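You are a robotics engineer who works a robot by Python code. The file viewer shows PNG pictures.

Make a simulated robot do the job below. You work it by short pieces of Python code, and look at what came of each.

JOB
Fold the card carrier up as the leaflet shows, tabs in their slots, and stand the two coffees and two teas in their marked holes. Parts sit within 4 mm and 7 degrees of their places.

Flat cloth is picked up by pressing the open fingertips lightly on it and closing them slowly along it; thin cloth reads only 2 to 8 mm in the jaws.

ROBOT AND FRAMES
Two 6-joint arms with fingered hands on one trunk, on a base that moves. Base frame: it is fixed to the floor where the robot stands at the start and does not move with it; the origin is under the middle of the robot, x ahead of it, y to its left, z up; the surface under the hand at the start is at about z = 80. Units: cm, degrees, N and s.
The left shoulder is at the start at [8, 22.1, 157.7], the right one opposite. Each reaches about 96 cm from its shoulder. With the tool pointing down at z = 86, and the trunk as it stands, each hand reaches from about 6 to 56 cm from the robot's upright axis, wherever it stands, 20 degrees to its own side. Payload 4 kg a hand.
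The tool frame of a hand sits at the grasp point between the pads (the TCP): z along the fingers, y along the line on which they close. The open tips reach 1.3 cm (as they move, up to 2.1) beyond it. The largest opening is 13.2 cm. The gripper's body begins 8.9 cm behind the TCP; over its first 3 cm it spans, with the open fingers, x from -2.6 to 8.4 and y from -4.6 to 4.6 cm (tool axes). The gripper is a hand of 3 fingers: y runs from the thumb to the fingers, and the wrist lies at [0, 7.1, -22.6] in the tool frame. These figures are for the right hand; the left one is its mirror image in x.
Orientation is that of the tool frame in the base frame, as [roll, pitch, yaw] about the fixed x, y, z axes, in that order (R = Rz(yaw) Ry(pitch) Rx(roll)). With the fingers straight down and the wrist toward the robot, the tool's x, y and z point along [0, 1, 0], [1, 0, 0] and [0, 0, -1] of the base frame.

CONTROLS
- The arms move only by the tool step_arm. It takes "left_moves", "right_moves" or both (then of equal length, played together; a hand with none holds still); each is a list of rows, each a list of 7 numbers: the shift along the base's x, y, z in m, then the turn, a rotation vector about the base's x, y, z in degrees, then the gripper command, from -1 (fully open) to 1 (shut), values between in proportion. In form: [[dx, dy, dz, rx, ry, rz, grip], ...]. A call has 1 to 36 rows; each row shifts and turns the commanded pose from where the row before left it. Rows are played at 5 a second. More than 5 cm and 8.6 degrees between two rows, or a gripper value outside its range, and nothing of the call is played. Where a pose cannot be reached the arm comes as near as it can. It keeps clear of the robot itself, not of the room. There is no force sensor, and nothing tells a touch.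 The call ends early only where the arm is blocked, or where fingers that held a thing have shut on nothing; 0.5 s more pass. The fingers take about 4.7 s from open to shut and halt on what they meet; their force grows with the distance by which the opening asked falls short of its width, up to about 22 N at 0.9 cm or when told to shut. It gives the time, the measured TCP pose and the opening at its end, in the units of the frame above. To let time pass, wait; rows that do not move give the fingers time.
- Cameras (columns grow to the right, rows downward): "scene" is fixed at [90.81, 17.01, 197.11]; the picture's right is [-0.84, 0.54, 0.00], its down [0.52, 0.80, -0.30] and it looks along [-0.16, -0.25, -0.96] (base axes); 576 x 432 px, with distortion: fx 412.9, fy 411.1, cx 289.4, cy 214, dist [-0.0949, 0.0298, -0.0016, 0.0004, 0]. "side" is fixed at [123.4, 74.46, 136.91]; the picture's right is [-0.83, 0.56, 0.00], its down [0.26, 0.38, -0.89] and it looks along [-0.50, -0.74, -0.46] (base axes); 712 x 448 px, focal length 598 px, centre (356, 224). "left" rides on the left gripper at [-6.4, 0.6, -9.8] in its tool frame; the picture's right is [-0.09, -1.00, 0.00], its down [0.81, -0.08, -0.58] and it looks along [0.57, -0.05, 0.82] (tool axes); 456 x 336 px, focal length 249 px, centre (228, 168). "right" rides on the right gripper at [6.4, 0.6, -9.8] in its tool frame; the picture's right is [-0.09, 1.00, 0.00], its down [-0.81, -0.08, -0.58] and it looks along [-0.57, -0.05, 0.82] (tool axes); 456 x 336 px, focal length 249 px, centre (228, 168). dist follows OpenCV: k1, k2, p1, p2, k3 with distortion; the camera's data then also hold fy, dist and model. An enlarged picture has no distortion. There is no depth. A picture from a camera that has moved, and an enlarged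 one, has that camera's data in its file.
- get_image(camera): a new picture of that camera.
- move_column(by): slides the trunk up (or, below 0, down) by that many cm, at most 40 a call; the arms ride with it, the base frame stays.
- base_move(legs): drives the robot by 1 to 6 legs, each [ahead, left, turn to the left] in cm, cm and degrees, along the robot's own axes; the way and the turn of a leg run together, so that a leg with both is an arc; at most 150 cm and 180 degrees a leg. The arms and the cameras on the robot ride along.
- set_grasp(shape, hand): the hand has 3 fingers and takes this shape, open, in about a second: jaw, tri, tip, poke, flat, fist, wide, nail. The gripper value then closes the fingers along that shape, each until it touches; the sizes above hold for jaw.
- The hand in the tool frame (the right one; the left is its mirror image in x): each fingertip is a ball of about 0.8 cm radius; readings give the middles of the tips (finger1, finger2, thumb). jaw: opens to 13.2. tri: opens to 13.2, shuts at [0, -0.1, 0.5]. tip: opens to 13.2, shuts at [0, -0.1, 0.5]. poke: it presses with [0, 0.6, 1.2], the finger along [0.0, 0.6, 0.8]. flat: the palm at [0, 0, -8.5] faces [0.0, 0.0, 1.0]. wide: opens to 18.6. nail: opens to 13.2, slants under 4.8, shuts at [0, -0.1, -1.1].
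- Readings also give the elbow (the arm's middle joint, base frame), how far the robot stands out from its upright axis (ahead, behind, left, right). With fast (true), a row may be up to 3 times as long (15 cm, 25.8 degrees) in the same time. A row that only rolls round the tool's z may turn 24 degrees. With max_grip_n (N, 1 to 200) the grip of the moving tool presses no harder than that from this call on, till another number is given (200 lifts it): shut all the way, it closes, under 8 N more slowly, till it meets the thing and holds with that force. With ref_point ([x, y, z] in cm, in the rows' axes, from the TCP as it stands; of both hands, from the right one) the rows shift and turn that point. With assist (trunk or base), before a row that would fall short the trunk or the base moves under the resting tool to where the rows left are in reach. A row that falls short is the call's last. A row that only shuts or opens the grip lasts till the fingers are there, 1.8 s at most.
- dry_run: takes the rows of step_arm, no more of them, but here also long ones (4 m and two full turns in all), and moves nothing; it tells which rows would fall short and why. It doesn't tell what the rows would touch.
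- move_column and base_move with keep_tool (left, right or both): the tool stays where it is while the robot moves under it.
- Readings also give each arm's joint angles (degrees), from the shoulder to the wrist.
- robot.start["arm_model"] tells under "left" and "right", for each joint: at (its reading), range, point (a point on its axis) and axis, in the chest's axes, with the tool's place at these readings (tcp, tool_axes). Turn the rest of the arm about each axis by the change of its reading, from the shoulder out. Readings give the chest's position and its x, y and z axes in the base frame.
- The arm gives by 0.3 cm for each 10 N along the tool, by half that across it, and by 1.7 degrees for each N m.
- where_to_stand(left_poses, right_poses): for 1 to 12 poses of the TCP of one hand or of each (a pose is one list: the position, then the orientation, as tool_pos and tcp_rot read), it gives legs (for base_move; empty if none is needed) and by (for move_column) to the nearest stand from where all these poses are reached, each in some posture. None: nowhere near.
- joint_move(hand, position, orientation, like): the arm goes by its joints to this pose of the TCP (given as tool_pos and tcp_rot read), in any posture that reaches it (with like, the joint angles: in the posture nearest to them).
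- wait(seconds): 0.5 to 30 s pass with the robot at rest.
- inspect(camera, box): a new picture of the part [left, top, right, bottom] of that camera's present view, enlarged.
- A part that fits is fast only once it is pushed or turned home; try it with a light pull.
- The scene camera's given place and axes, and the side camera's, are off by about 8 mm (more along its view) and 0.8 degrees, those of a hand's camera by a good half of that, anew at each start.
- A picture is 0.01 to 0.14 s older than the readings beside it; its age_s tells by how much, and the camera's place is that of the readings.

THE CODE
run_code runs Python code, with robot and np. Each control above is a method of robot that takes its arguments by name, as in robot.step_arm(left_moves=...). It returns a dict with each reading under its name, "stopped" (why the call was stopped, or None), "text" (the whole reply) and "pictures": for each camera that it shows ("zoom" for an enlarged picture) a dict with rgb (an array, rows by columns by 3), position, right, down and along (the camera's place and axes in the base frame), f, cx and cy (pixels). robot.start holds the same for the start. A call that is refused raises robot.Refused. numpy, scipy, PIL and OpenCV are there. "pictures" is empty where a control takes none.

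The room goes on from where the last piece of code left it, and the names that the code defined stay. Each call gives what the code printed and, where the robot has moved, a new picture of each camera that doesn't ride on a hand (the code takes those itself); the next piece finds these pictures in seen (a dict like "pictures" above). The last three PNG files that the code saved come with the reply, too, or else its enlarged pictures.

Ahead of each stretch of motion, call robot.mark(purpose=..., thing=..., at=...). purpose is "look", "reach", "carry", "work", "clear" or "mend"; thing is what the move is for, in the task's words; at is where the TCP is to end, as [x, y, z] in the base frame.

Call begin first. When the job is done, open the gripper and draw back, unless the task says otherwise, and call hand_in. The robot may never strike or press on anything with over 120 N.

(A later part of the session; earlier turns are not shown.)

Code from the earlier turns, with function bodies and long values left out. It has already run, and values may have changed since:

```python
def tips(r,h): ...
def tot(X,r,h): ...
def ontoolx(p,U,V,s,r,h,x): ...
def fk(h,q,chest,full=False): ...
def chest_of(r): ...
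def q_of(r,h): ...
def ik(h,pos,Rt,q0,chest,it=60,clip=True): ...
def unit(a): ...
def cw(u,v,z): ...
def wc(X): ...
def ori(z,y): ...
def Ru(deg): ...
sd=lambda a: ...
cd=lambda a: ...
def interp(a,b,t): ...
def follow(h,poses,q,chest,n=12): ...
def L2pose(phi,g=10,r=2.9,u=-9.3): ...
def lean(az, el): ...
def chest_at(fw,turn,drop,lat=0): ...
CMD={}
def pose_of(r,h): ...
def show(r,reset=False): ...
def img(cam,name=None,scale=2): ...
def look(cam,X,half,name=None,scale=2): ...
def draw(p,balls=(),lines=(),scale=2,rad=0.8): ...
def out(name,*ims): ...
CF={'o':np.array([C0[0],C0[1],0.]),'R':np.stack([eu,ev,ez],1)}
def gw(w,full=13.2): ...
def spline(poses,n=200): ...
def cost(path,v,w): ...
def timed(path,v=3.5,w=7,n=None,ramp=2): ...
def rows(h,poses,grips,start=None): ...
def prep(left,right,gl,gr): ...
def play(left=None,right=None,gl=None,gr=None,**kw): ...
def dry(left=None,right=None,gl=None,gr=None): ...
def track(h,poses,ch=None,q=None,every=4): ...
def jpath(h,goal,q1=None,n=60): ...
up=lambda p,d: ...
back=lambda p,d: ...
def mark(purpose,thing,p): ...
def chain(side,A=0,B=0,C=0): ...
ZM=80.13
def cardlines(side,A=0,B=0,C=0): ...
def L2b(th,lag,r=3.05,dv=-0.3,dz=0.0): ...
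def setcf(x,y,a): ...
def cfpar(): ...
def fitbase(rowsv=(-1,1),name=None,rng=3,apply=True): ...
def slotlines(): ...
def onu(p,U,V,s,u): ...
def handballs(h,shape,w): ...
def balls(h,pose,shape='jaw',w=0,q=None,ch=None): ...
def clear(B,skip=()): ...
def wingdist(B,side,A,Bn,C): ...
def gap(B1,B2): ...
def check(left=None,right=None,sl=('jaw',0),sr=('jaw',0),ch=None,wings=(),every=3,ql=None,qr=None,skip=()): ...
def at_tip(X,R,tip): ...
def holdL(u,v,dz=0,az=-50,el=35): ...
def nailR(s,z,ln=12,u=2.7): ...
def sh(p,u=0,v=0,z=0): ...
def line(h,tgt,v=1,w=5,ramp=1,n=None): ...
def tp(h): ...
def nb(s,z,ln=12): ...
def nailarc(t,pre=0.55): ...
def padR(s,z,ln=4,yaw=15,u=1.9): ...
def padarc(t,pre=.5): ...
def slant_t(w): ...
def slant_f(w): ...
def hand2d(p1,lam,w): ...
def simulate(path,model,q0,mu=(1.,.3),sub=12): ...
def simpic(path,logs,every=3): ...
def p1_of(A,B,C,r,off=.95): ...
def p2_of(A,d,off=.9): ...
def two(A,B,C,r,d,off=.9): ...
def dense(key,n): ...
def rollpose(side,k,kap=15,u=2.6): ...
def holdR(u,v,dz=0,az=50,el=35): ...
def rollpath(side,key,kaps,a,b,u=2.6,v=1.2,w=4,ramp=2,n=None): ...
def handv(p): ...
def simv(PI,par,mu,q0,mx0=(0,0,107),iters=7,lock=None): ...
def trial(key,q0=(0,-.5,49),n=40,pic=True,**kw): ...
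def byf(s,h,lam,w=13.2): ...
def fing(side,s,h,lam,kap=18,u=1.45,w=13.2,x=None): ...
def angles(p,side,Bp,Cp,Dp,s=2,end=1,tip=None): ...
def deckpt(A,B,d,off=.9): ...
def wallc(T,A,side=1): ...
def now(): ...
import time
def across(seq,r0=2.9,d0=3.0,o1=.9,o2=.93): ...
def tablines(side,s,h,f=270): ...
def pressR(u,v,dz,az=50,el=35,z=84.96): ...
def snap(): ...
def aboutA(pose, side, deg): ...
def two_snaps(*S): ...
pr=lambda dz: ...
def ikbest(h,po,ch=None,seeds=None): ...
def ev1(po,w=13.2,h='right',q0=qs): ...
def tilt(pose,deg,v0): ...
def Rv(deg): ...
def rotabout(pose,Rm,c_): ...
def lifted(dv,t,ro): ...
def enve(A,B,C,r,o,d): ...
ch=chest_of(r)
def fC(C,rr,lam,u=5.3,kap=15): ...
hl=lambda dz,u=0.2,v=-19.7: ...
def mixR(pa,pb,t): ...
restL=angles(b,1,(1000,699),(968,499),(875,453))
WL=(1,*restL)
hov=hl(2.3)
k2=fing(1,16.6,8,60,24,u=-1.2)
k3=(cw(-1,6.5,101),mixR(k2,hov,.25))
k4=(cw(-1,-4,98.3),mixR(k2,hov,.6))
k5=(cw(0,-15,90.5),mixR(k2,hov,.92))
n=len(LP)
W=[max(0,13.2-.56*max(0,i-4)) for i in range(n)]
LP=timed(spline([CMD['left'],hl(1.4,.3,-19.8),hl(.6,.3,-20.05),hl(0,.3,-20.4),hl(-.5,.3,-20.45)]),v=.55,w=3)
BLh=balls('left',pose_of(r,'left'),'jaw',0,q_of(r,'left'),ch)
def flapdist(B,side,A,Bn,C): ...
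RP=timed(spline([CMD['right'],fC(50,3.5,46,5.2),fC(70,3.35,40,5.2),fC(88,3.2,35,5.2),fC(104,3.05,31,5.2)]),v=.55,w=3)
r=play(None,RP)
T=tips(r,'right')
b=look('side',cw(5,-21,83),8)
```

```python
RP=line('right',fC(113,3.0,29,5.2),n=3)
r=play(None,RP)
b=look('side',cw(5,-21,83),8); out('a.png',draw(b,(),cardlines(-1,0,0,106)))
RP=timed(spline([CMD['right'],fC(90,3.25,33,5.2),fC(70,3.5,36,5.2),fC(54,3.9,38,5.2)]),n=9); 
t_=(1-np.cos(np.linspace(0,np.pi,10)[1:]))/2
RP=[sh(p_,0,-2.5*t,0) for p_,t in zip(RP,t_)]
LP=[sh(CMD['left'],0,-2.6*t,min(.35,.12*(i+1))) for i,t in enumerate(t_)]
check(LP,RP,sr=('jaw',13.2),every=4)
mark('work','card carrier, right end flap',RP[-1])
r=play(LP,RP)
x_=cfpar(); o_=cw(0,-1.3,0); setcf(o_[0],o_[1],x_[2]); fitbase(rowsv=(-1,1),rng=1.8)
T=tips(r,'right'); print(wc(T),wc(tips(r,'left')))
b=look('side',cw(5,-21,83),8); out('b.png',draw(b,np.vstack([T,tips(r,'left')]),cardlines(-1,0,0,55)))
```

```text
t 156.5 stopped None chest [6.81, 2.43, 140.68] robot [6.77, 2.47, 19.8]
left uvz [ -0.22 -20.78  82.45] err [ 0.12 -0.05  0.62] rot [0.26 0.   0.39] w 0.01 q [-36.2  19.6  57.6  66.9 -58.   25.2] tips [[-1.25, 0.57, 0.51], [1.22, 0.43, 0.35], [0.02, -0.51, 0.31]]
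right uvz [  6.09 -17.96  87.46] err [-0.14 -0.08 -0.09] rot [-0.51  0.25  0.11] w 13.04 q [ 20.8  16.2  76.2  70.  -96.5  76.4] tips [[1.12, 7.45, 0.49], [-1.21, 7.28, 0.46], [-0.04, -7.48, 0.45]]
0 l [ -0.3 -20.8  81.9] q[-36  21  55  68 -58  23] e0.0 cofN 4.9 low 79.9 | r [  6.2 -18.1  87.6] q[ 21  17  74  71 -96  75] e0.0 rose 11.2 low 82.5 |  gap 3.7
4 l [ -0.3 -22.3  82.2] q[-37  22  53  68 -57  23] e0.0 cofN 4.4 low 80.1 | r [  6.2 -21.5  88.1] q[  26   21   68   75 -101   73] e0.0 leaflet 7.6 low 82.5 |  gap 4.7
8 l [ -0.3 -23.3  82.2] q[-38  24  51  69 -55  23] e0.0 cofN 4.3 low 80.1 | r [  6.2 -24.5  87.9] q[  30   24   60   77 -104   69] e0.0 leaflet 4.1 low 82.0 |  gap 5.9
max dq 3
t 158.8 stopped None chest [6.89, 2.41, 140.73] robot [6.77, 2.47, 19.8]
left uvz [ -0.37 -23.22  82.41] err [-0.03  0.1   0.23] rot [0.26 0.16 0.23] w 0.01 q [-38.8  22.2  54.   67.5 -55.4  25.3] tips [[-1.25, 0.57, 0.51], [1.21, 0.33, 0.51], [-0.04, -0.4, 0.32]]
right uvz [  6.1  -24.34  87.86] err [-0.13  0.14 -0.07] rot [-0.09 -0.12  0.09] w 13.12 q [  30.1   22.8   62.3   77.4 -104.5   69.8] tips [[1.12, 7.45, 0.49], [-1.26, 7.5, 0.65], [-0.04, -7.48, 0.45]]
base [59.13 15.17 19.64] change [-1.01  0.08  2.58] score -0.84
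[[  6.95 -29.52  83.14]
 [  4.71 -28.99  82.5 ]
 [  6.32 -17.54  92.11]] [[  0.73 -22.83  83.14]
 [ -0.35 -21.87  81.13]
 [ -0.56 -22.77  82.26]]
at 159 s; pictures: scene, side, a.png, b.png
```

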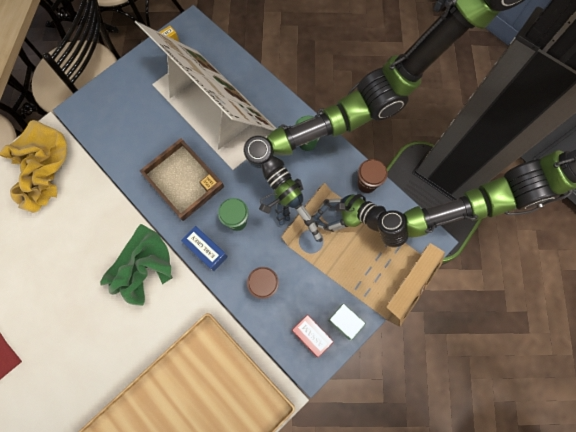

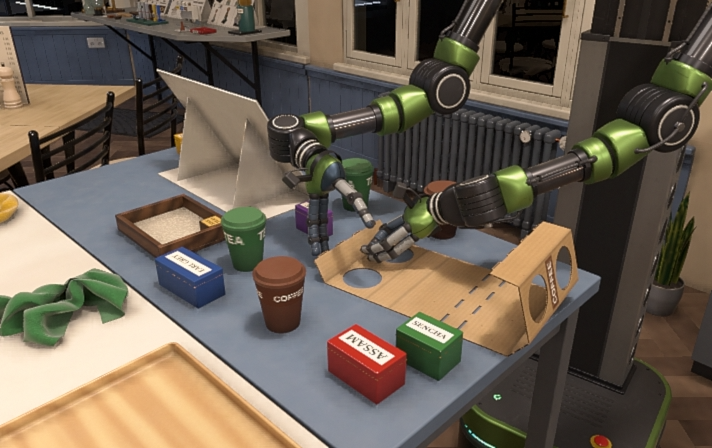

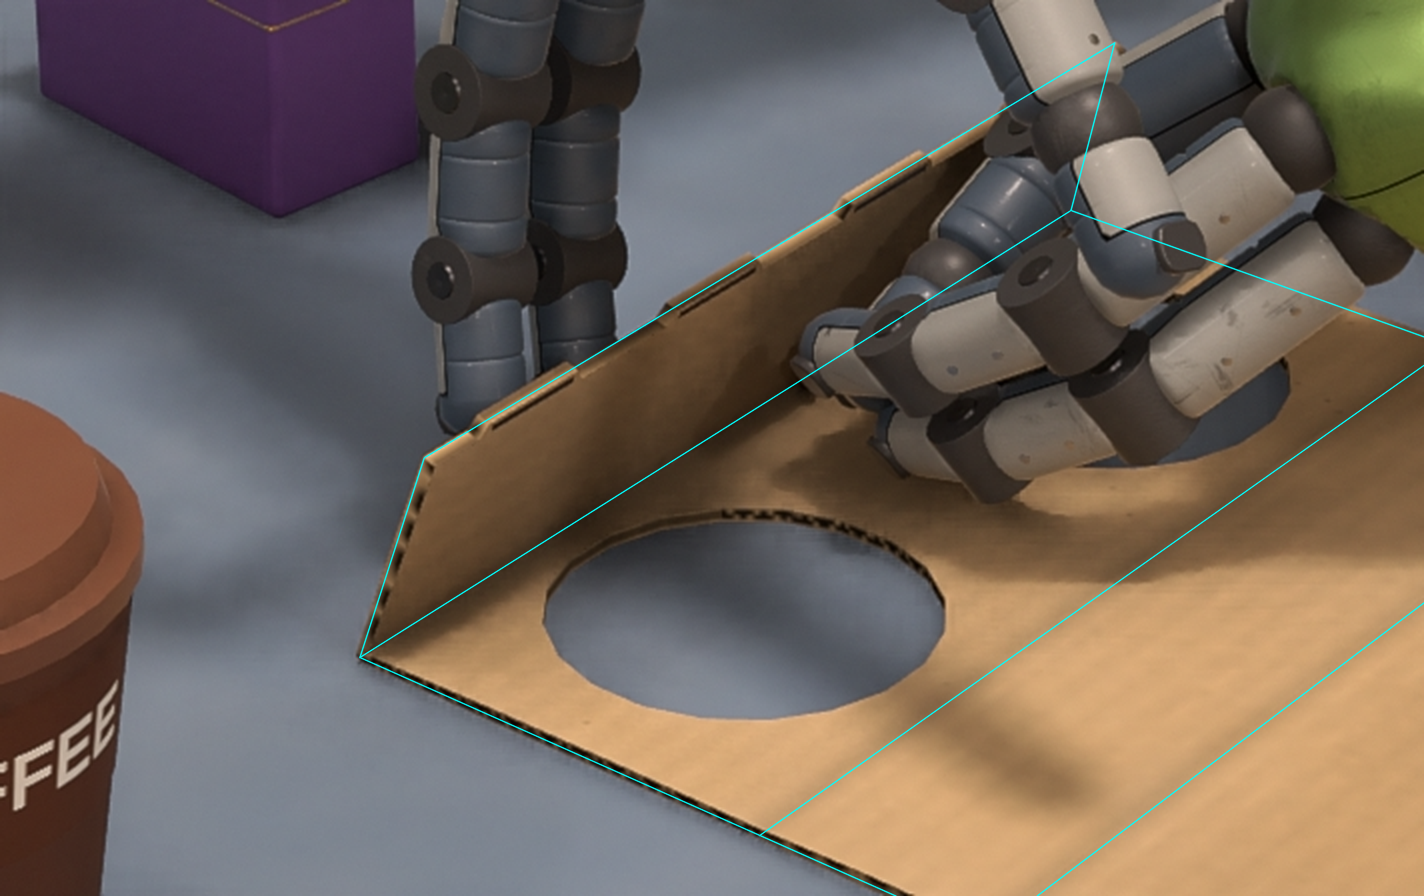

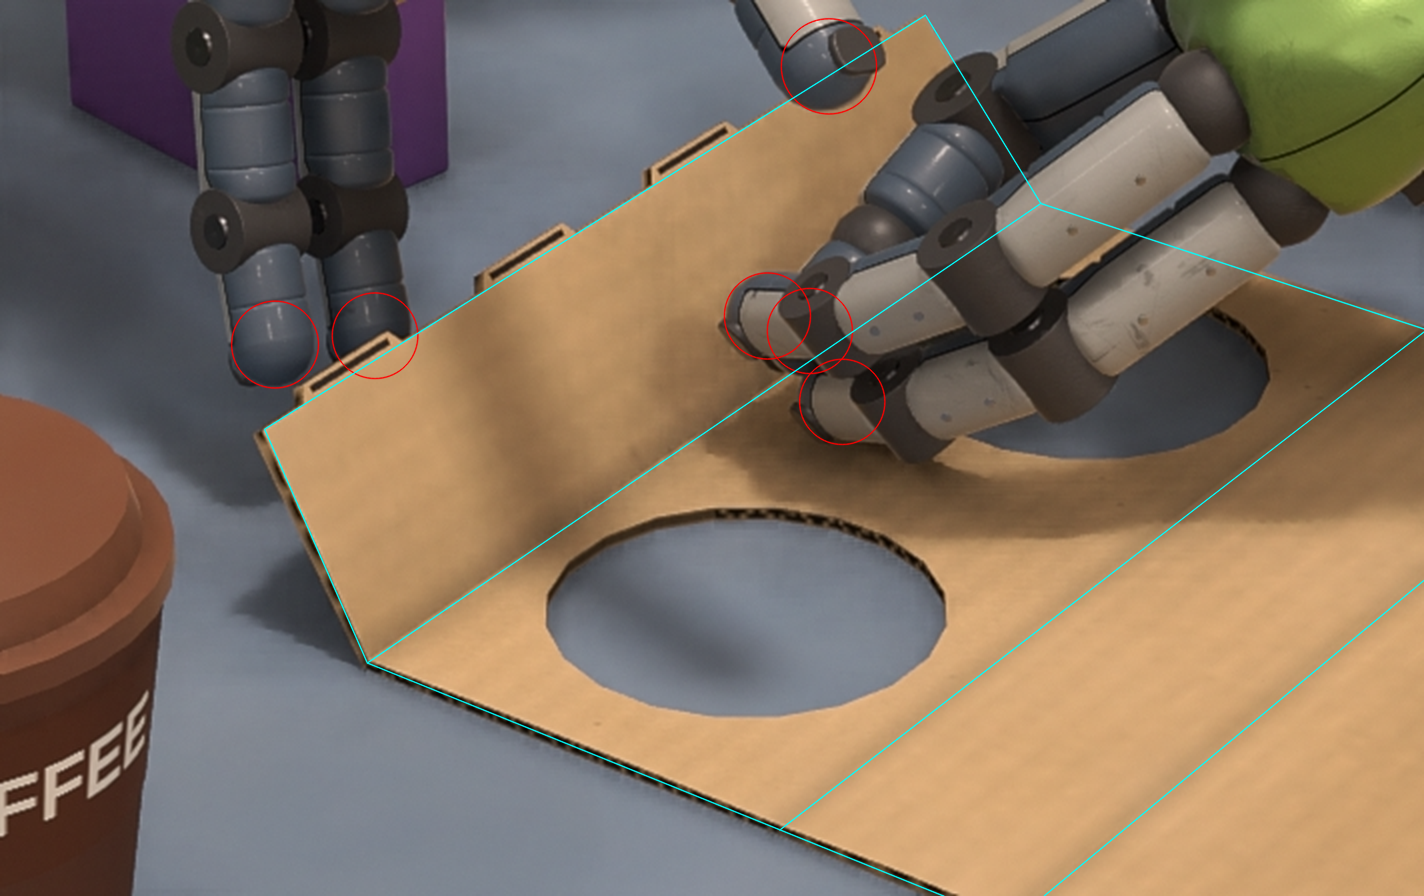

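```python
ch=chest_of(r)
fW=lambda A,d,lam,off=.93,kap=14:fing(1,*p2_of(A,d,off),lam,kap,u=-1.15)
end=fW(51,3.6,68,1.15,15); k2=fing(1,16.2,8,60,22,u=-1.2)
st_=CMD['left']
k5=(cw(-1,-15.5,90),mixR(k2,st_,.92)); k4=(cw(-1.5,-4,98.3),mixR(k2,st_,.6)); k3=(cw(-1,6.5,101.3),mixR(k2,st_,.25))
LP=timed(spline([st_,sh(st_,-.3,1.5,2.3),k5,k4,k3,k2,fing(1,15.2,3.2,66,17,u=-1.15),end]),v=2.3,w=6,ramp=3,n=28); n=len(LP)
W=[min(13.2,.56*max(0,i-2)) for i in range(n)]
hr=lambda dz:fing(-1,19.0,1.05+dz,40,15,u=-.9)
RP=timed(spline([CMD['right'],fing(-1,28.8,4.4,38,15,u=4.5),fing(-1,26.5,5.9,38,15,u=3.6),fing(-1,21.5,4.6,39,15,u=.7),hr(1),hr(.15)]),v=1.3,w=5,n=15)
RP=[CMD['right']]*7+RP+[hr(-.15),hr(-.4),hr(-.5)]; RP+=[RP[-1]]*(n-len(RP))
check(LP,RP,sl=('jaw',W),sr=('jaw',13.2),wings=[WL,(-1,0,0,54)],every=2);
```

```text
0 l [ -0.5 -22.1  82.6] q[-38  23  53  68 -56  24] e0.0 cofN 4.2 low 80.6 w1 3.5 w-1 0.3 | r [  6.1 -23.9  87.9] q[  30   24   60   77 -104   69] e0.0 leaflet 4.1 low 82.0 w1 23.0 w-1 1.5 |  gap 6.1
2 l [ -0.7 -20.7  84.8] q[-37  19  62  65 -59  30] e0.0 cofN 4.4 low 82.7 w1 3.6 w-1 2.4 | r [  6.1 -23.9  87.9] q[  30   24   60   77 -104   69] e0.0 leaflet 4.1 low 82.0 w1 23.0 w-1 1.5 |  gap 5.1
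4 l [ -0.9 -17.9  87.8] q[-34  15  73  64 -64  36] e0.0 cofN 6.5 low 85.7 w1 4.0 w-1 5.4 | r [  6.1 -23.9  87.9] q[  30   24   60   77 -104   69] e0.0 leaflet 4.1 low 82.0 w1 23.0 w-1 1.5 |  gap 4.3
6 l [ -1.  -14.8  90.6] q[-31  11  82  65 -69  42] e0.0 cofN 7.7 low 88.3 w1 5.0 w-1 8.1 | r [  6.1 -23.9  87.9] q[  30   24   60   77 -104   69] e0.0 leaflet 4.1 low 82.0 w1 23.0 w-1 1.5 |  gap 4.8
8 l [ -1.2 -11.7  93.3] q[-27   8  89  68 -73  47] e0.0 cofN 10.0 low 90.8 w1 7.0 w-1 10.5 | r [  5.8 -23.7  89.1] q[  30   24   62   77 -106   70] e0.0 leaflet 4.0 low 83.1 w1 22.9 w-1 1.0 |  gap 6.6
10 l [-1.4 -8.4 95.8] q[-22   6  95  72 -76  53] e0.0 cofN 13.2 low 92.9 w1 6.8 w-1 13.3 | r [  5.1 -22.3  90.8] q[  29   22   69   79 -107   75] e0.0 leaflet 4.9 low 84.9 w1 21.6 w-1 0.8 |  gap 8.3
12 l [-1.5 -4.8 97.9] q[-17   4  99  77 -78  59] e0.0 cofN 16.1 low 94.5 w1 4.6 w-1 16.3 | r [  4.1 -20.2  91.2] q[  27   18   74   79 -106   77] e0.0 leaflet 6.8 low 85.2 w1 19.6 w-1 1.6 |  gap 9.0
14 l [-1.4 -1.  99.5] q[-11   2 102  83 -80  65] e0.0 sencha 17.4 low 95.5 w1 3.5 w-1 19.3 | r [  3.  -18.2  90.7] q[  26   15   77   80 -104   78] e0.0 leaflet 8.6 low 84.7 w1 17.5 w-1 2.9 |  gap 10.3
16 l [ -1.2   3.  100.8] q[ -5   1 103  88 -81  71] e0.0 sencha 17.9 low 96.0 w1 3.3 w-1 22.4 | r [  1.7 -16.2  90. ] q[  24   12   80   80 -103   78] e0.0 teaN 10.0 low 84.0 w1 15.6 w-1 3.7 |  gap 12.5
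18 l [ -1.    7.1 101.2] q[  2   0 103  94 -82  78] e0.0 sencha 18.2 low 95.7 w1 3.1 w-1 25.2 | r [  0.6 -14.5  88.8] q[  23   10   81   81 -101   77] e0.0 teaN 9.3 low 82.7 w1 13.8 w-1 2.4 |  gap 15.3
20 l [-0.6 10.6 99.3] q[  7  -1 100  97 -82  80] e0.0 sencha 18.0 low 93.1 w1 1.8 w-1 26.7 | r [  0.1 -13.8  87.1] q[  23    9   79   81 -101   75] e0.0 teaN 8.4 low 81.0 w1 13.2 w-1 0.7 |  gap 17.6
22 l [-0.3 13.1 96. ] q[ 10  -1  93 101 -83  78] e0.0 sencha 17.8 low 89.3 w1 2.8 w-1 27.1 | r [  0.1 -13.8  86.4] q[  23    9   77   80 -100   73] e0.0 teaN 8.0 low 80.3 w1 13.2 w-1 -0.0 |  gap 18.5
24 l [-0.2 13.1 91.9] q[ 11   3  78 105 -89  73] e0.0 sencha 16.9 low 84.5 w1 1.3 w-1 25.6 | r [  0.1 -13.8  86.1] q[  23    9   77   80 -100   73] e0.0 rose 7.7 low 79.9 w1 13.3 w-1 -0.4 |  gap 17.4
26 l [-0.1 12.2 89.7] q[ 10   7  67 108 -93  69] e0.0 sencha 16.1 low 81.7 w1 0.4 w-1 24.1 | r [  0.1 -13.8  86.1] q[  23    9   77   80 -100   73] e0.0 rose 7.7 low 79.9 w1 13.3 w-1 -0.4 |  gap 16.1
27 l [-0.1 11.7 89.4] q[ 10   8  66 109 -93  68] e0.0 sencha 15.9 low 81.4 w1 0.2 w-1 23.5 | r [  0.1 -13.8  86.1] q[  23    9   77   80 -100   73] e0.0 rose 7.7 low 79.9 w1 13.3 w-1 -0.4 |  gap 15.6
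max dq 8
at 159 s; pictures: none, as the robot has not moved
```

```python
RP[-4:]=[hr(-.6)]*4
mark('mend','card carrier, left outer wall',end)
r=play(LP,RP,gl=[1]*2+[-1]*(n-2))
fitbase(rowsv=(-1,1),rng=1)
print(wc(tips(r,'right')),wc(tips(r,'left')))
b=look('side',cw(5,-4,86),21); out('b.png',draw(b,np.vstack([tips(r,'right'),tips(r,'left')]),cardlines(*WL)+cardlines(-1,0,0,54)))
```

```text
t 165.9 stopped None chest [6.55, 2.49, 140.83] robot [6.77, 2.48, 19.8]
left uvz [-0.23 11.78 89.5 ] err [-0.11  0.06  0.12] rot [-0.03  0.06 -0.1 ] w 13.18 q [  9.7   7.1  67.3 108.4 -92.8  68.7] tips [[-1.28, 7.41, 0.47], [1.2, 7.4, 0.52], [0.06, -7.51, 0.37]]
right uvz [  0.1  -13.64  86.4 ] err [-0.03  0.19  0.44] rot [-0.91  0.4  -0.16] w 13.12 q [  22.6    8.3   79.5   79.5 -100.2   74.4] tips [[1.12, 7.45, 0.49], [-1.28, 7.19, 0.57], [-0.04, -7.48, 0.45]]
base [59.14 15.16 19.77] change [ 0.01 -0.    0.13] score -0.96
[[  1.21 -19.3   81.55]
 [ -1.08 -18.65  81.19]
 [  0.21  -7.54  90.77]] [[ 1.15 14.44 82.58]
 [-1.24 13.8  82.33]
 [-0.18  8.63 96.33]]
at 166 s; pictures: scene, side, b.png
```

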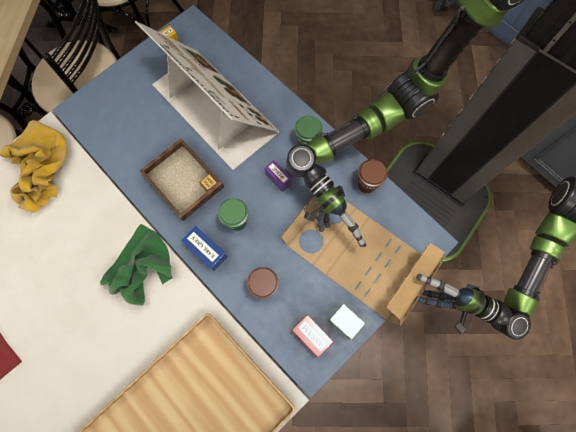

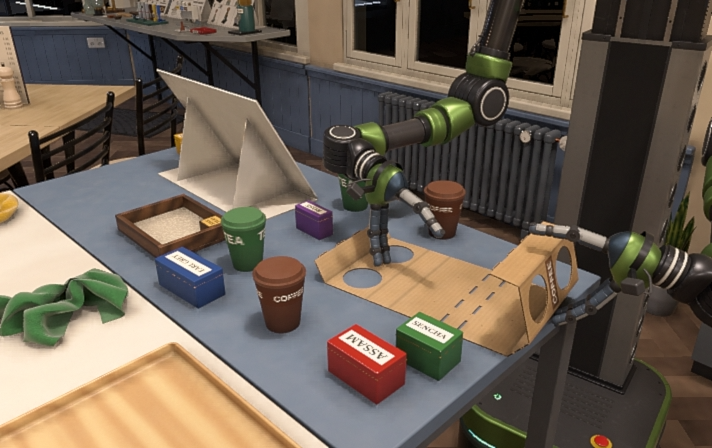

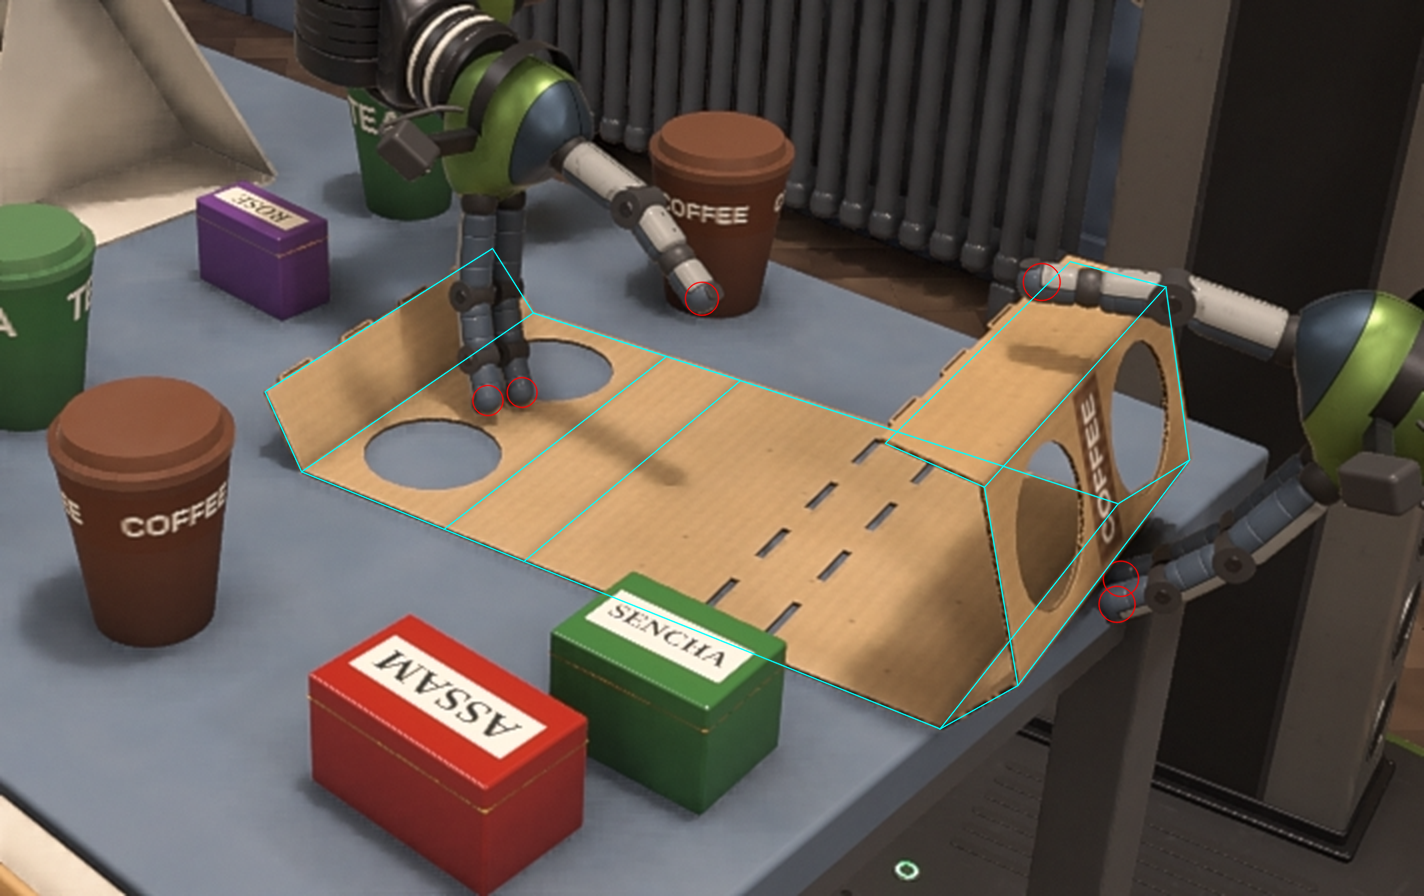

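```python
kO=[CMD['left'],fW(62,3.55,60),fW(78,3.45,51),fW(95,3.3,45),fW(113,3.15,40),fW(132,2.95,36)]
LP=timed(spline(kO),v=.75,w=3.5); print(len(LP))
check(LP,None,sl=('jaw',13.2),sr=('jaw',13.2),every=4)
for k_,A_ in zip(kO[1:],(62,78,95,113,130)): print(A_,np.sort(wingdist(balls('left',k_,'jaw',13.2),1,A_,55,71))[:4])
mark('work','card carrier, left outer wall',LP[-1])
r=play(LP,line('right',hr(-.75),n=2)+[hr(-.75)]*(len(LP)-2))
a=look('side',cw(8,4,84),10); out('a.png',draw(a,tips(r,'left'),cardlines(1,126,48,76)))
```

```text
14
0 l [-0.1 11.5 89.4] q[  9   8  66 108 -92  68] e0.0 sencha 15.8 low 81.5 |  gap 15.3
4 l [-0.1  9.  89.6] q[  4   5  78  96 -84  75] e0.0 sencha 15.3 low 82.3 |  gap 11.5
8 l [-0.1  6.2 89.2] q[ -2   4  86  85 -77  81] e0.0 sencha 14.6 low 82.7 |  gap 7.5
12 l [-0.1  4.  88.1] q[ -7   4  88  76 -73  85] e0.0 sencha 14.1 low 82.3 |  gap 4.1
13 l [-0.1  3.8 87.9] q[ -8   4  88  76 -72  85] e0.0 sencha 14.0 low 82.2 |  gap 3.8
max dq 3
62 [-0.01  0.28  0.3   0.57]
78 [-0.    0.36  0.36  0.72]
95 [0.   0.45 0.47 0.92]
113 [0.01 0.53 0.58 1.1 ]
130 [-0.09  0.47  0.56  1.12]
t 169.3 stopped None chest [6.62, 2.52, 140.71] robot [6.77, 2.48, 19.8]
left uvz [-0.3   3.89 88.23] err [-0.19  0.12  0.3 ] rot [ 0.37  0.34 -0.33] w 13.18 q [ -7.7   3.8  89.8  74.9 -73.1  86.8] tips [[-1.28, 7.41, 0.47], [1.2, 7.4, 0.52], [0.06, -7.51, 0.37]]
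right uvz [  0.14 -13.73  86.53] err [0.01 0.1  0.72] rot [-1.42  0.28 -0.29] w 13.12 q [  22.5    8.4   79.5   79.2 -100.1   74.5] tips [[1.12, 7.45, 0.49], [-1.21, 7.45, 0.59], [-0.04, -7.48, 0.45]]
at 169 s; pictures: scene, side, a.png
```

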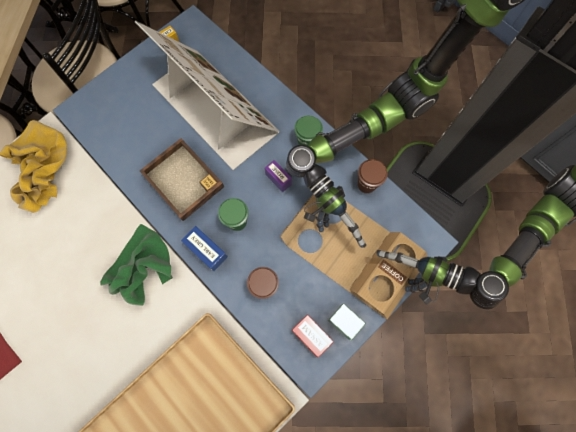

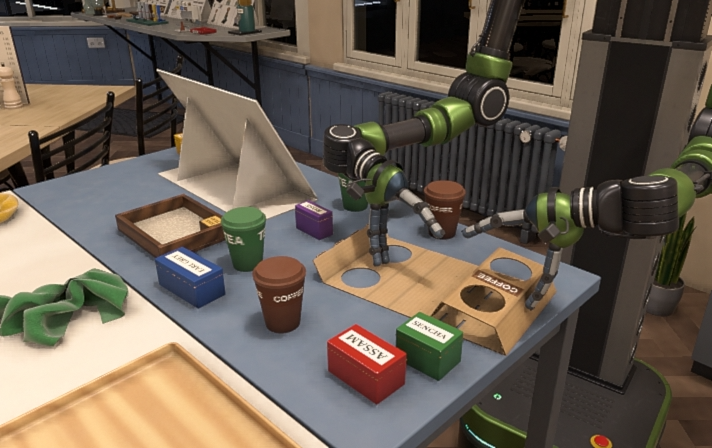

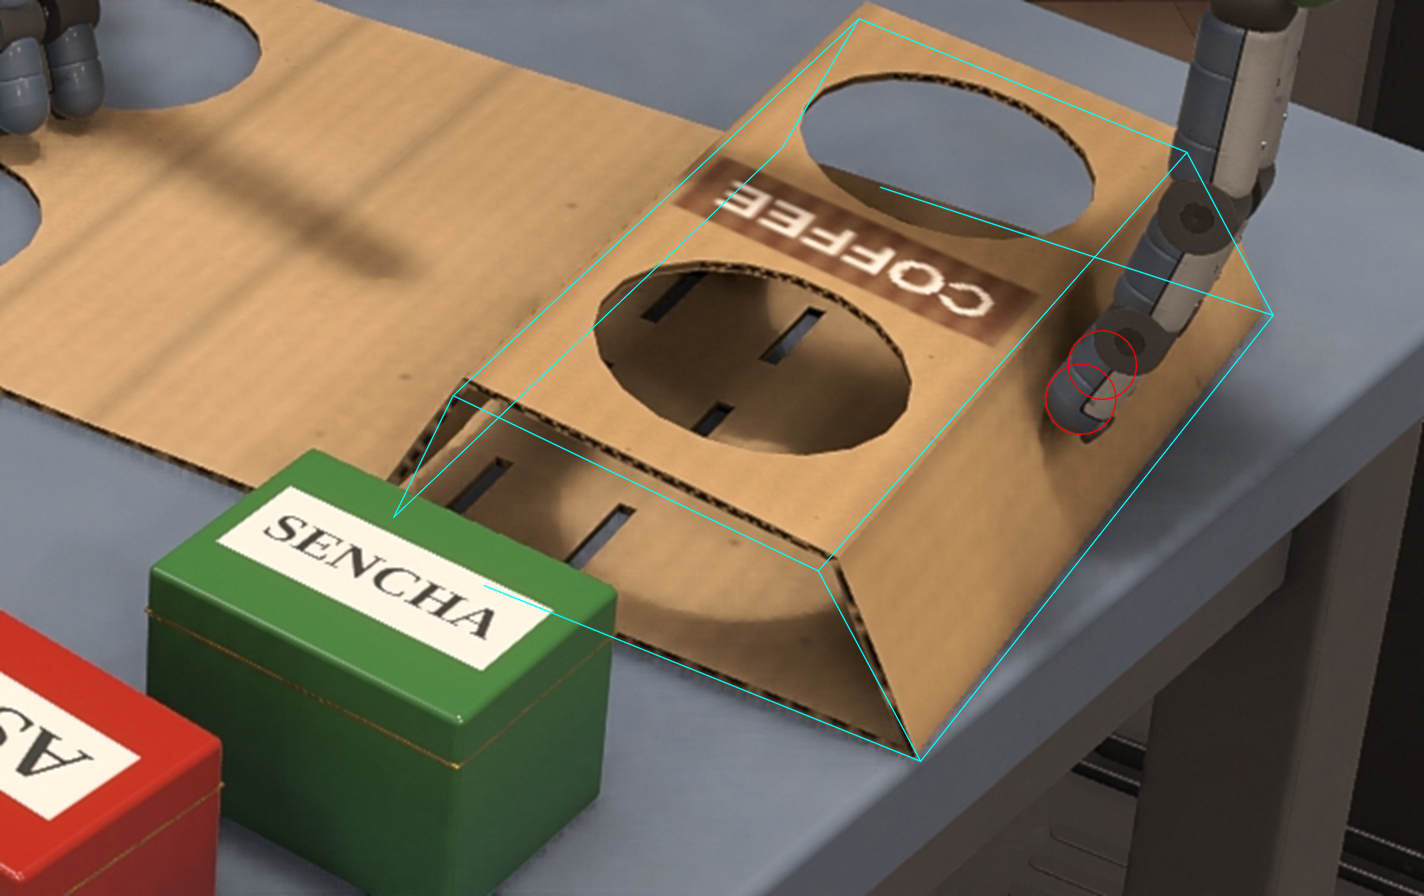

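```python
r=play(line('left',fW(141,2.9,35),n=2))
a=look('side',cw(8,4,84),10); out('a.png',draw(a,tips(r,'left'),cardlines(1,128,46,76)))
kO=[CMD['left'],fW(115,3.12,38),fW(95,3.3,41),fW(74,3.45,44,kap=13)]
LP=timed(spline(kO),v=.8,w=3.5); n=len(LP)
G=[gw(13.2)]*(n-5)+[gw(w_) for w_ in (12.7,12.2,11.7,11.4,11.4)]
mark('work','card carrier, left wing',LP[-1])
r=play(LP,gl=G)
fitbase(rowsv=(-1,),rng=1)
b=look('side',cw(8,6,87),11); out('b.png',draw(b,tips(r,'left'),cardlines(1,76,55,71)))
```

```text
t 170.4 stopped None chest [6.59, 2.49, 140.71] robot [6.77, 2.47, 19.8]
left uvz [-0.16  3.41 87.91] err [-0.05  0.12  0.34] rot [ 0.48  0.2  -0.21] w 13.17 q [ -8.8   3.9  89.7  73.5 -72.1  87.1] tips [[-1.28, 7.41, 0.47], [1.2, 7.4, 0.52], [0.06, -7.51, 0.37]]
right uvz [  0.13 -13.76  86.53] err [-0.    0.07  0.72] rot [-1.42  0.28 -0.29] w 13.12 q [  22.5    8.5   79.4   79.2 -100.1   74.4] tips [[1.12, 7.45, 0.49], [-1.21, 7.45, 0.59], [-0.04, -7.48, 0.45]]
t 172.8 stopped None chest [6.66, 2.47, 140.71] robot [6.77, 2.47, 19.8]
left uvz [-0.12  7.61 88.87] err [-0.03 -0.03 -0.02] rot [-0.12  0.4  -0.09] w 12.41 q [  0.2   4.   86.2  84.6 -80.3  82.2] tips [[-1.13, 6.6, 0.65], [1.21, 6.66, 0.56], [-0.05, -6.52, 0.56]]
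right uvz [  0.04 -13.76  86.52] err [-0.09  0.07  0.71] rot [-1.42  0.28 -0.29] w 13.12 q [  22.5    8.4   79.5   79.2 -100.1   74.5] tips [[1.12, 7.45, 0.49], [-1.17, 7.35, 0.52], [-0.04, -7.48, 0.45]]
base [59.2  14.85 19.97] change [ 0.06 -0.31  0.2 ] score -0.94
at 173 s; pictures: scene, side, a.png, b.png
```

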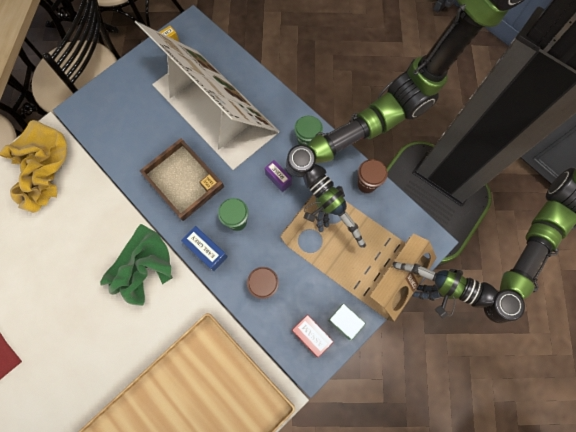

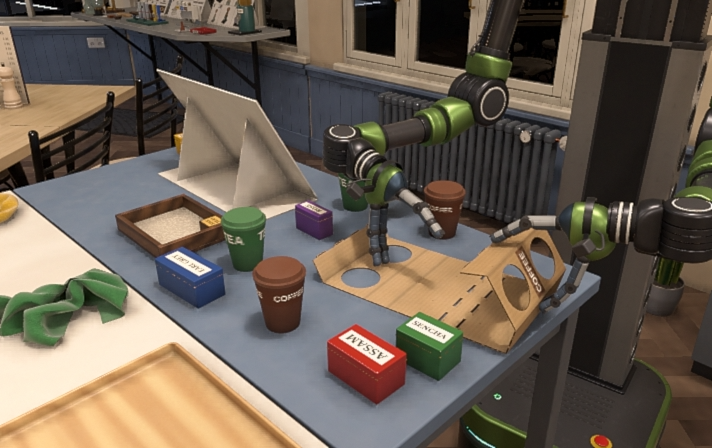

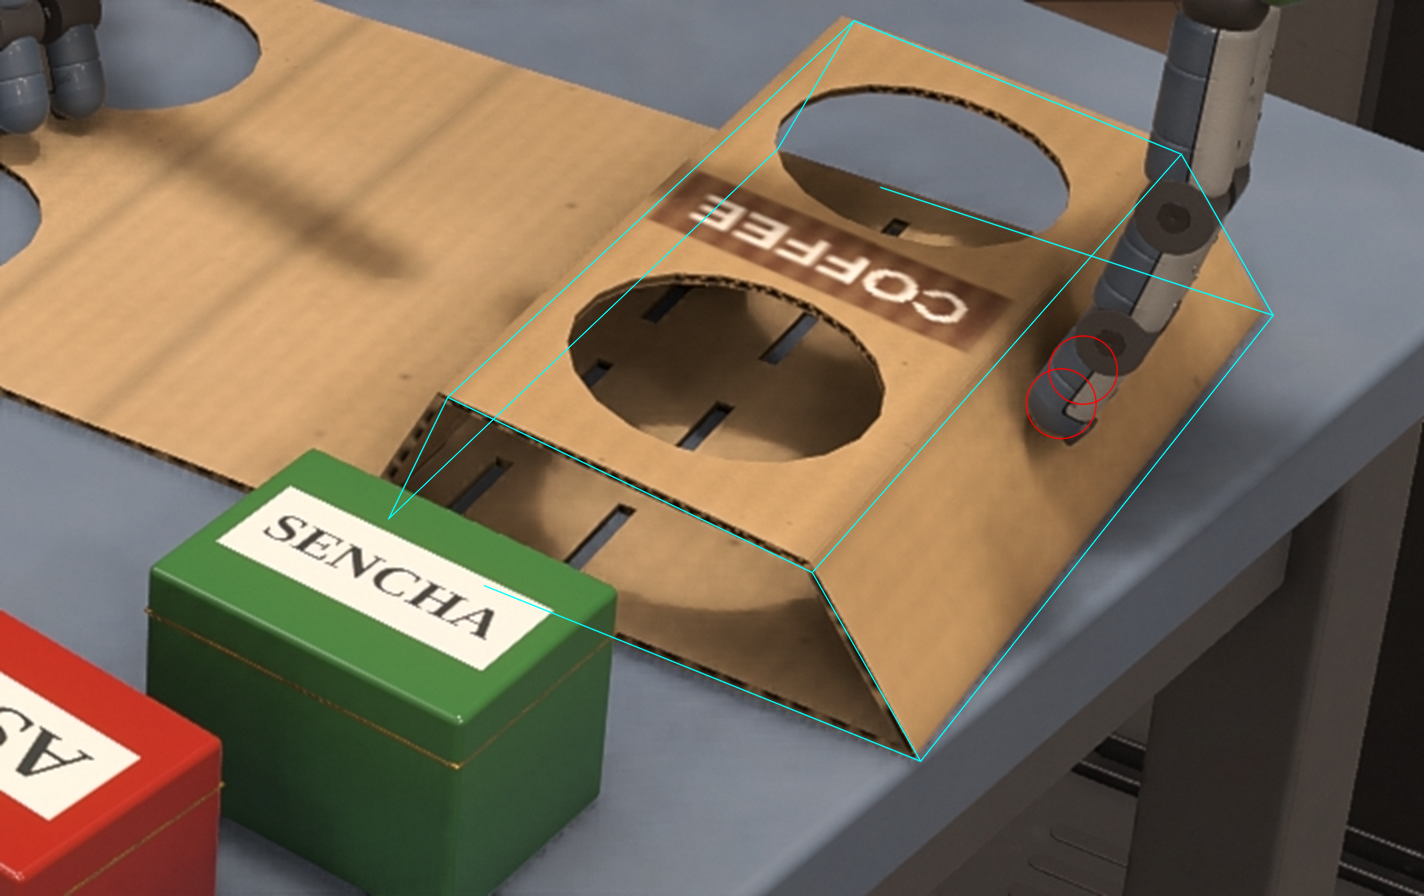

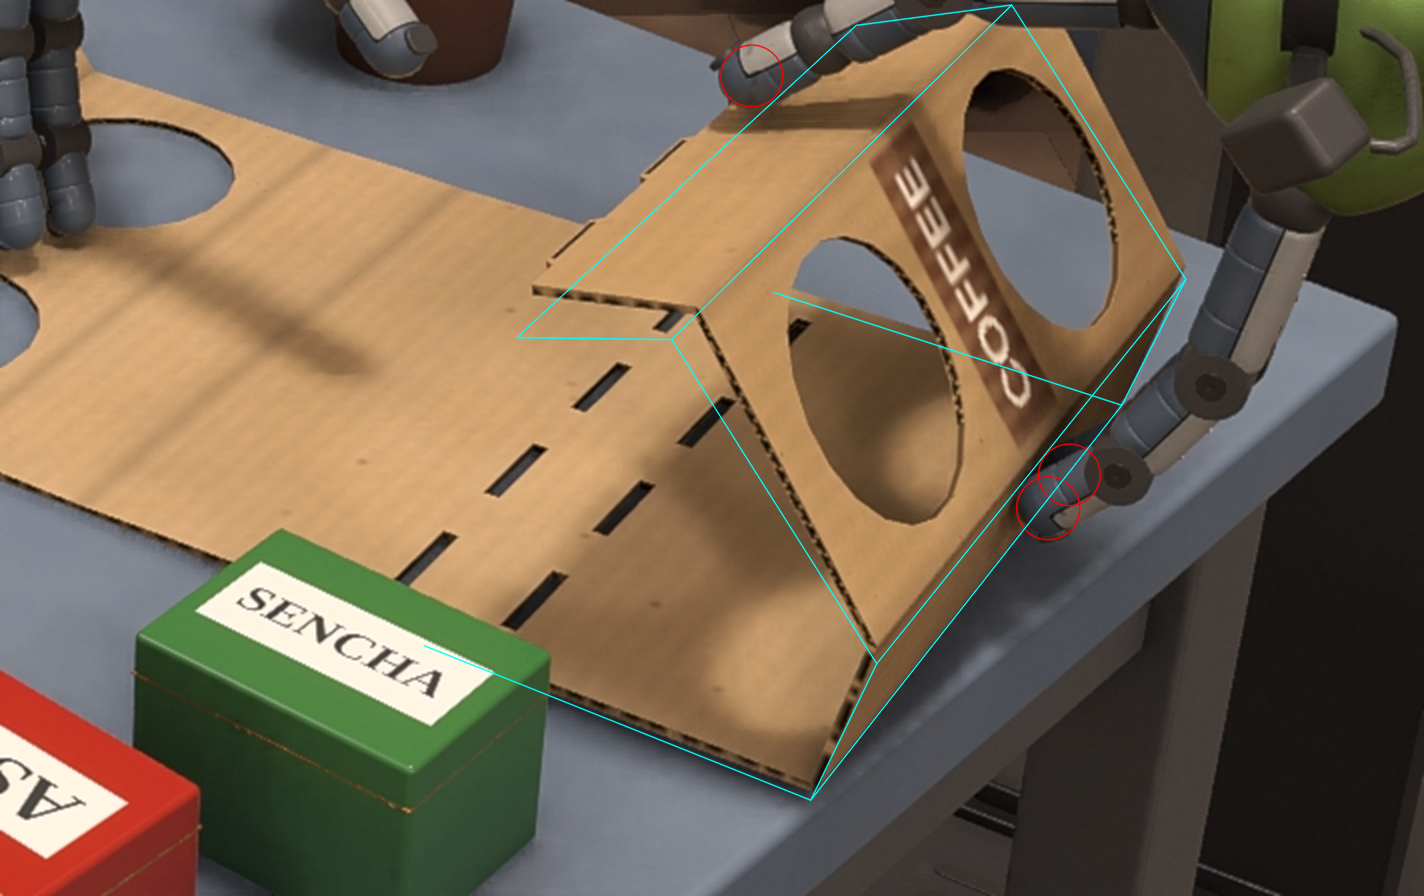

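```python
setcf(59.14,15.12,19.8); fitbase(rowsv=(-1,1),rng=.5)
print(onu(b,813,785,2,10.8)); angles(b,1,(872,648),(696,312),(533,290),tip=tips(r,'left')[2]); print(wc(tips(r,'left')))
seq3=[(75,51,72),(76,69,79),(78,83,87),(82,89,89.5)]
K3,info=across(seq3,3.0,3.3); print(np.c_[K3,info]); print([chain(1,*s)[-1].round(2) for s in seq3])
```

```text
base [59.18 14.86 19.99] change [ 0.04 -0.26  0.19] score -0.87
[10.8  10.6  80.56]
[array([11.56, 85.04]), array([ 6.35, 92.4 ]), array([ 1.98, 91.24])] len [5.01 9.02 4.52] abs [ 78.89 125.32 194.86] rel [78.89 46.44 69.53]
r 3.22 off 1.5
  mu 0 B/C 1.98 A/C 1.34;  mu 0.1 B/C 2.24 A/C 1.73;  mu 0.2 B/C 2.50 A/C 2.12;  mu 0.3 B/C 2.76 A/C 2.52;  mu 0.4 B/C 3.03 A/C 2.91;  mu 0.5 B/C 3.29 A/C 3.30;[[ 1.21 12.37 83.99]
 [-1.1  12.12 83.65]
 [ 0.15  2.85 93.02]]
[[ 3.4  11.75 44.5  10.86  3.    3.3 ]
 [ 1.65  8.36 25.62 10.18  2.9   3.55]
 [ 1.19  5.27  9.2   9.55  2.79  3.75]
 [ 1.02  3.49 -0.95  9.34  2.76  3.84]]
[array([ 1.96, 10.34]), array([0.91, 6.39]), array([1.27, 3.08]), array([1.57, 1.33])]
at 175 s; pictures: 394_zoom.png
```

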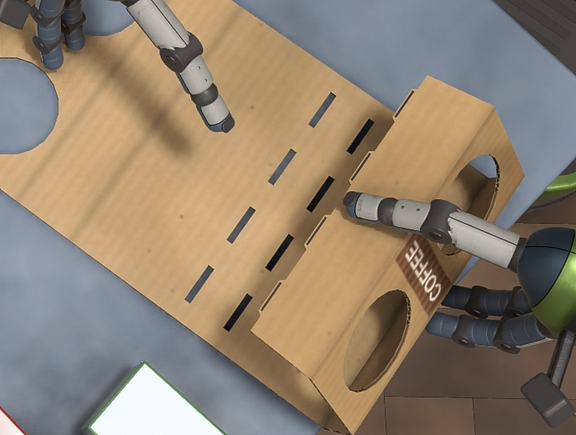

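```python
seq3=[(77,48,70),(77,68,78),(79,83,87),(82,89,89.5)]
K3,info=across(seq3,3.0,3.2); print(np.c_[K3,info])
def cur(h,side,w):
    p_,R_=CMD[h]; t=wc(p_+R_@np.array([0,-(w/2+.9),.38])); y=CF['R'].T@R_[:,1]; return [side*t[1],t[2]-ZM,np.degrees(np.arctan2(-y[2],side*y[1])),w]
KK=np.vstack([cur('left',1,11.4),K3]); print(KK[0])
LD,G=rollpath(1,KK,[13]*5,0,4,u=0,v=.9,w=4); n=len(LD)
G=G[2:]+G[-1:]*2; G=[g if g<gw(9.65) else gw(9.25) for g in G]; print(n,np.round([(1-g)*6.6 for g in G],2))
check(LD,None,sl=('jaw',[(1-g)*6.6 for g in G]),sr=('jaw',13.2),every=5)
mark('work','card carrier, left wing',LD[-1])
r=play(LD,gl=G)
a=look('side',cw(7,4,83),6.5); out('a.png',draw(a,tips(r,'left'),cardlines(1,*seq3[-1])))
c=look('right',cw(4,1.6,81),5); out('b.png',draw(c,(),slotlines()+tablines(1,1.44,1.33,260),2))
```

```text
[[ 3.36 12.04 45.87 11.03  3.    3.2 ]
 [ 1.56  8.43 26.1  10.24  2.89  3.48]
 [ 1.11  5.14  8.64  9.54  2.77  3.69]
 [ 1.03  3.52 -0.5   9.32  2.73  3.78]]
[ 2.93 13.08 44.   11.4 ]
15 [10.86 10.7  10.57 10.43 10.3  10.13  9.96  9.79  9.25  9.25  9.25  9.25  9.25  9.25  9.25]
0 l [-0.1  8.1 88.7] q[  1   4  84  86 -80  80] e0.0 sencha 14.9 low 82.9 |  gap 9.5
5 l [-0.1  7.3 86.6] q[ -5   4  89  71 -76  86] e0.0 sencha 14.8 low 82.1 |  gap 7.9
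10 l [-0.1  6.8 85. ] q[-14   6  92  48 -75  97] e0.0 sencha 14.3 low 82.4 |  gap 7.5
14 l [-0.1  6.6 84.1] q[-20   8  91  34 -76 104] e0.0 sencha 13.9 low 82.6 |  gap 6.4
max dq 5
t 179.0 stopped None chest [6.64, 2.42, 140.66] robot [6.77, 2.47, 19.8]
left uvz [-0.2   6.6  84.25] err [-0.11  0.01  0.19] rot [0.18 0.3  0.16] w 9.14 q [-20.    7.7  92.4  33.6 -76.1 104.4] tips [[-1.22, 5.27, 0.44], [1.18, 5.33, 0.46], [-0.04, -5.5, 0.38]]
right uvz [  0.07 -13.43  86.47] err [-0.07  0.09  0.66] rot [-1.42  0.29 -0.29] w 13.05 q [  22.5    8.4   79.4   79.2 -100.1   74.4] tips [[1.12, 7.45, 0.49], [-1.17, 7.35, 0.52], [-0.04, -7.48, 0.45]]
at 179 s; pictures: scene, side, a.png, b.png
```

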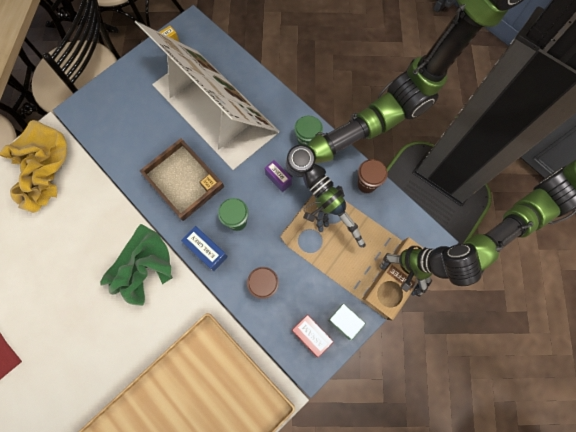

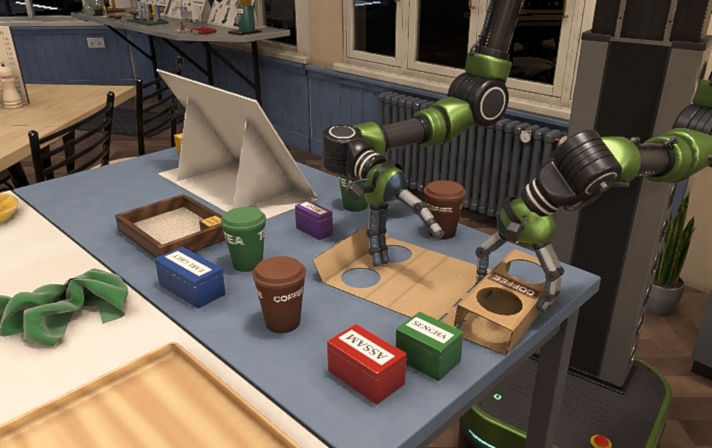

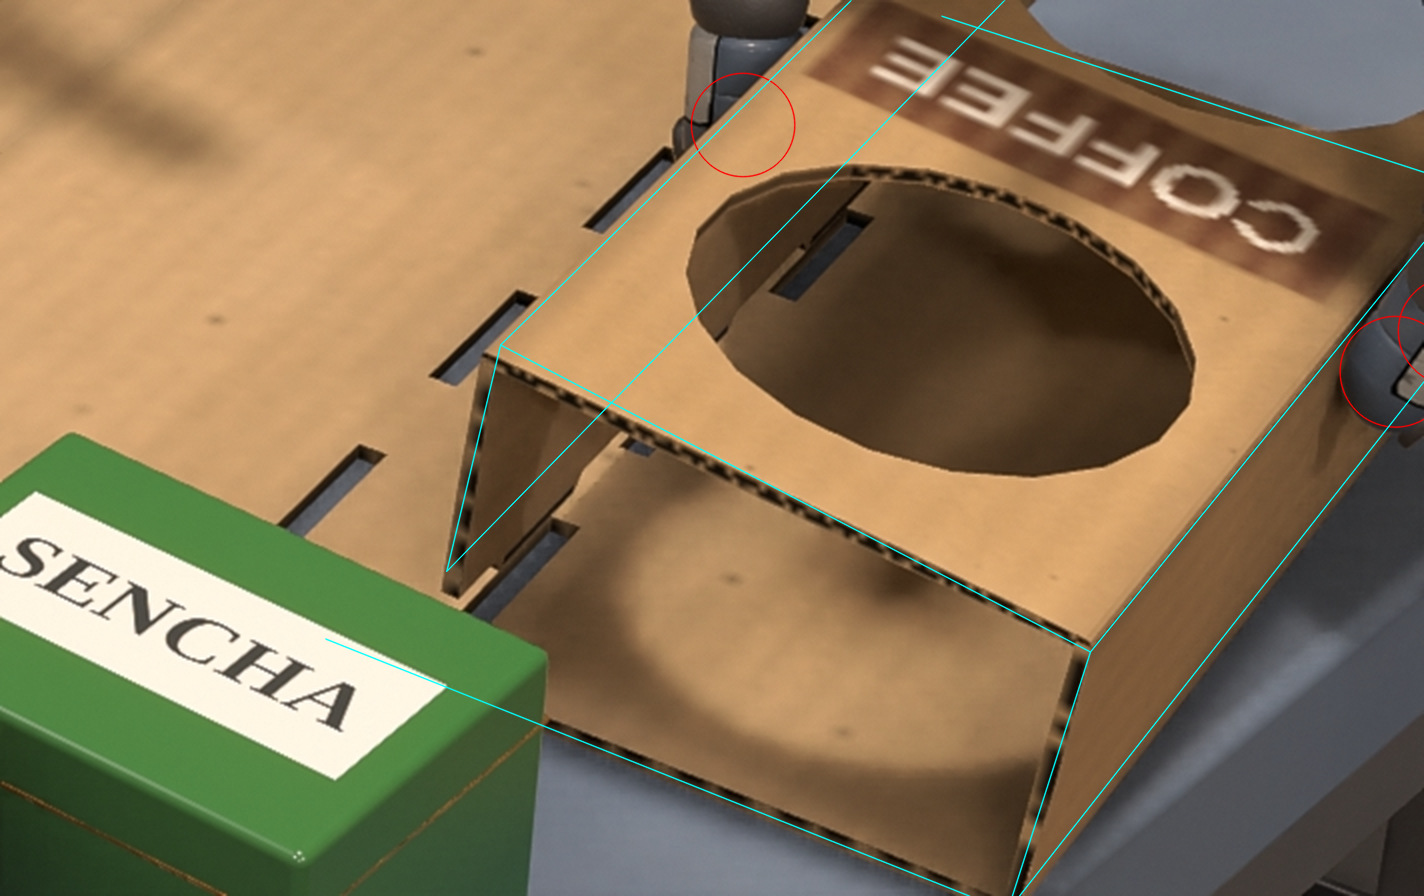

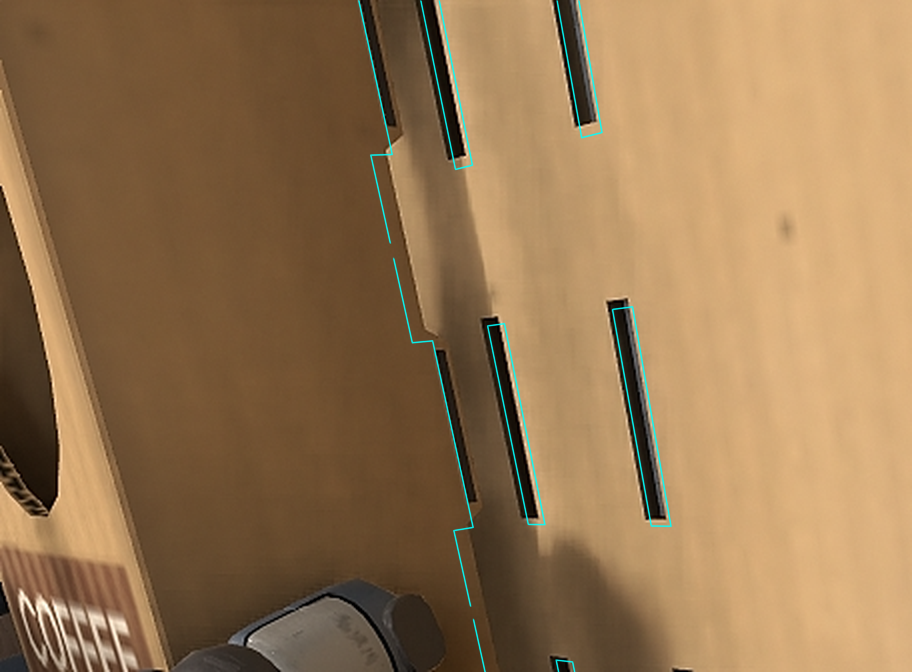

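```python
print(onu(a,452,595,2,10.35))
time.sleep(.6)
a=look('side',cw(9.5,2.5,82.5),3.8); out('a.png',draw(a,(),slotlines()+[[cw(10.35,1.62,z) for z in (80.26,82)],[cw(10.35,v,80.26) for v in (.62,2.62)]]))
```

```text
[10.35  1.74 81.37]
at 179 s; pictures: a.png
```

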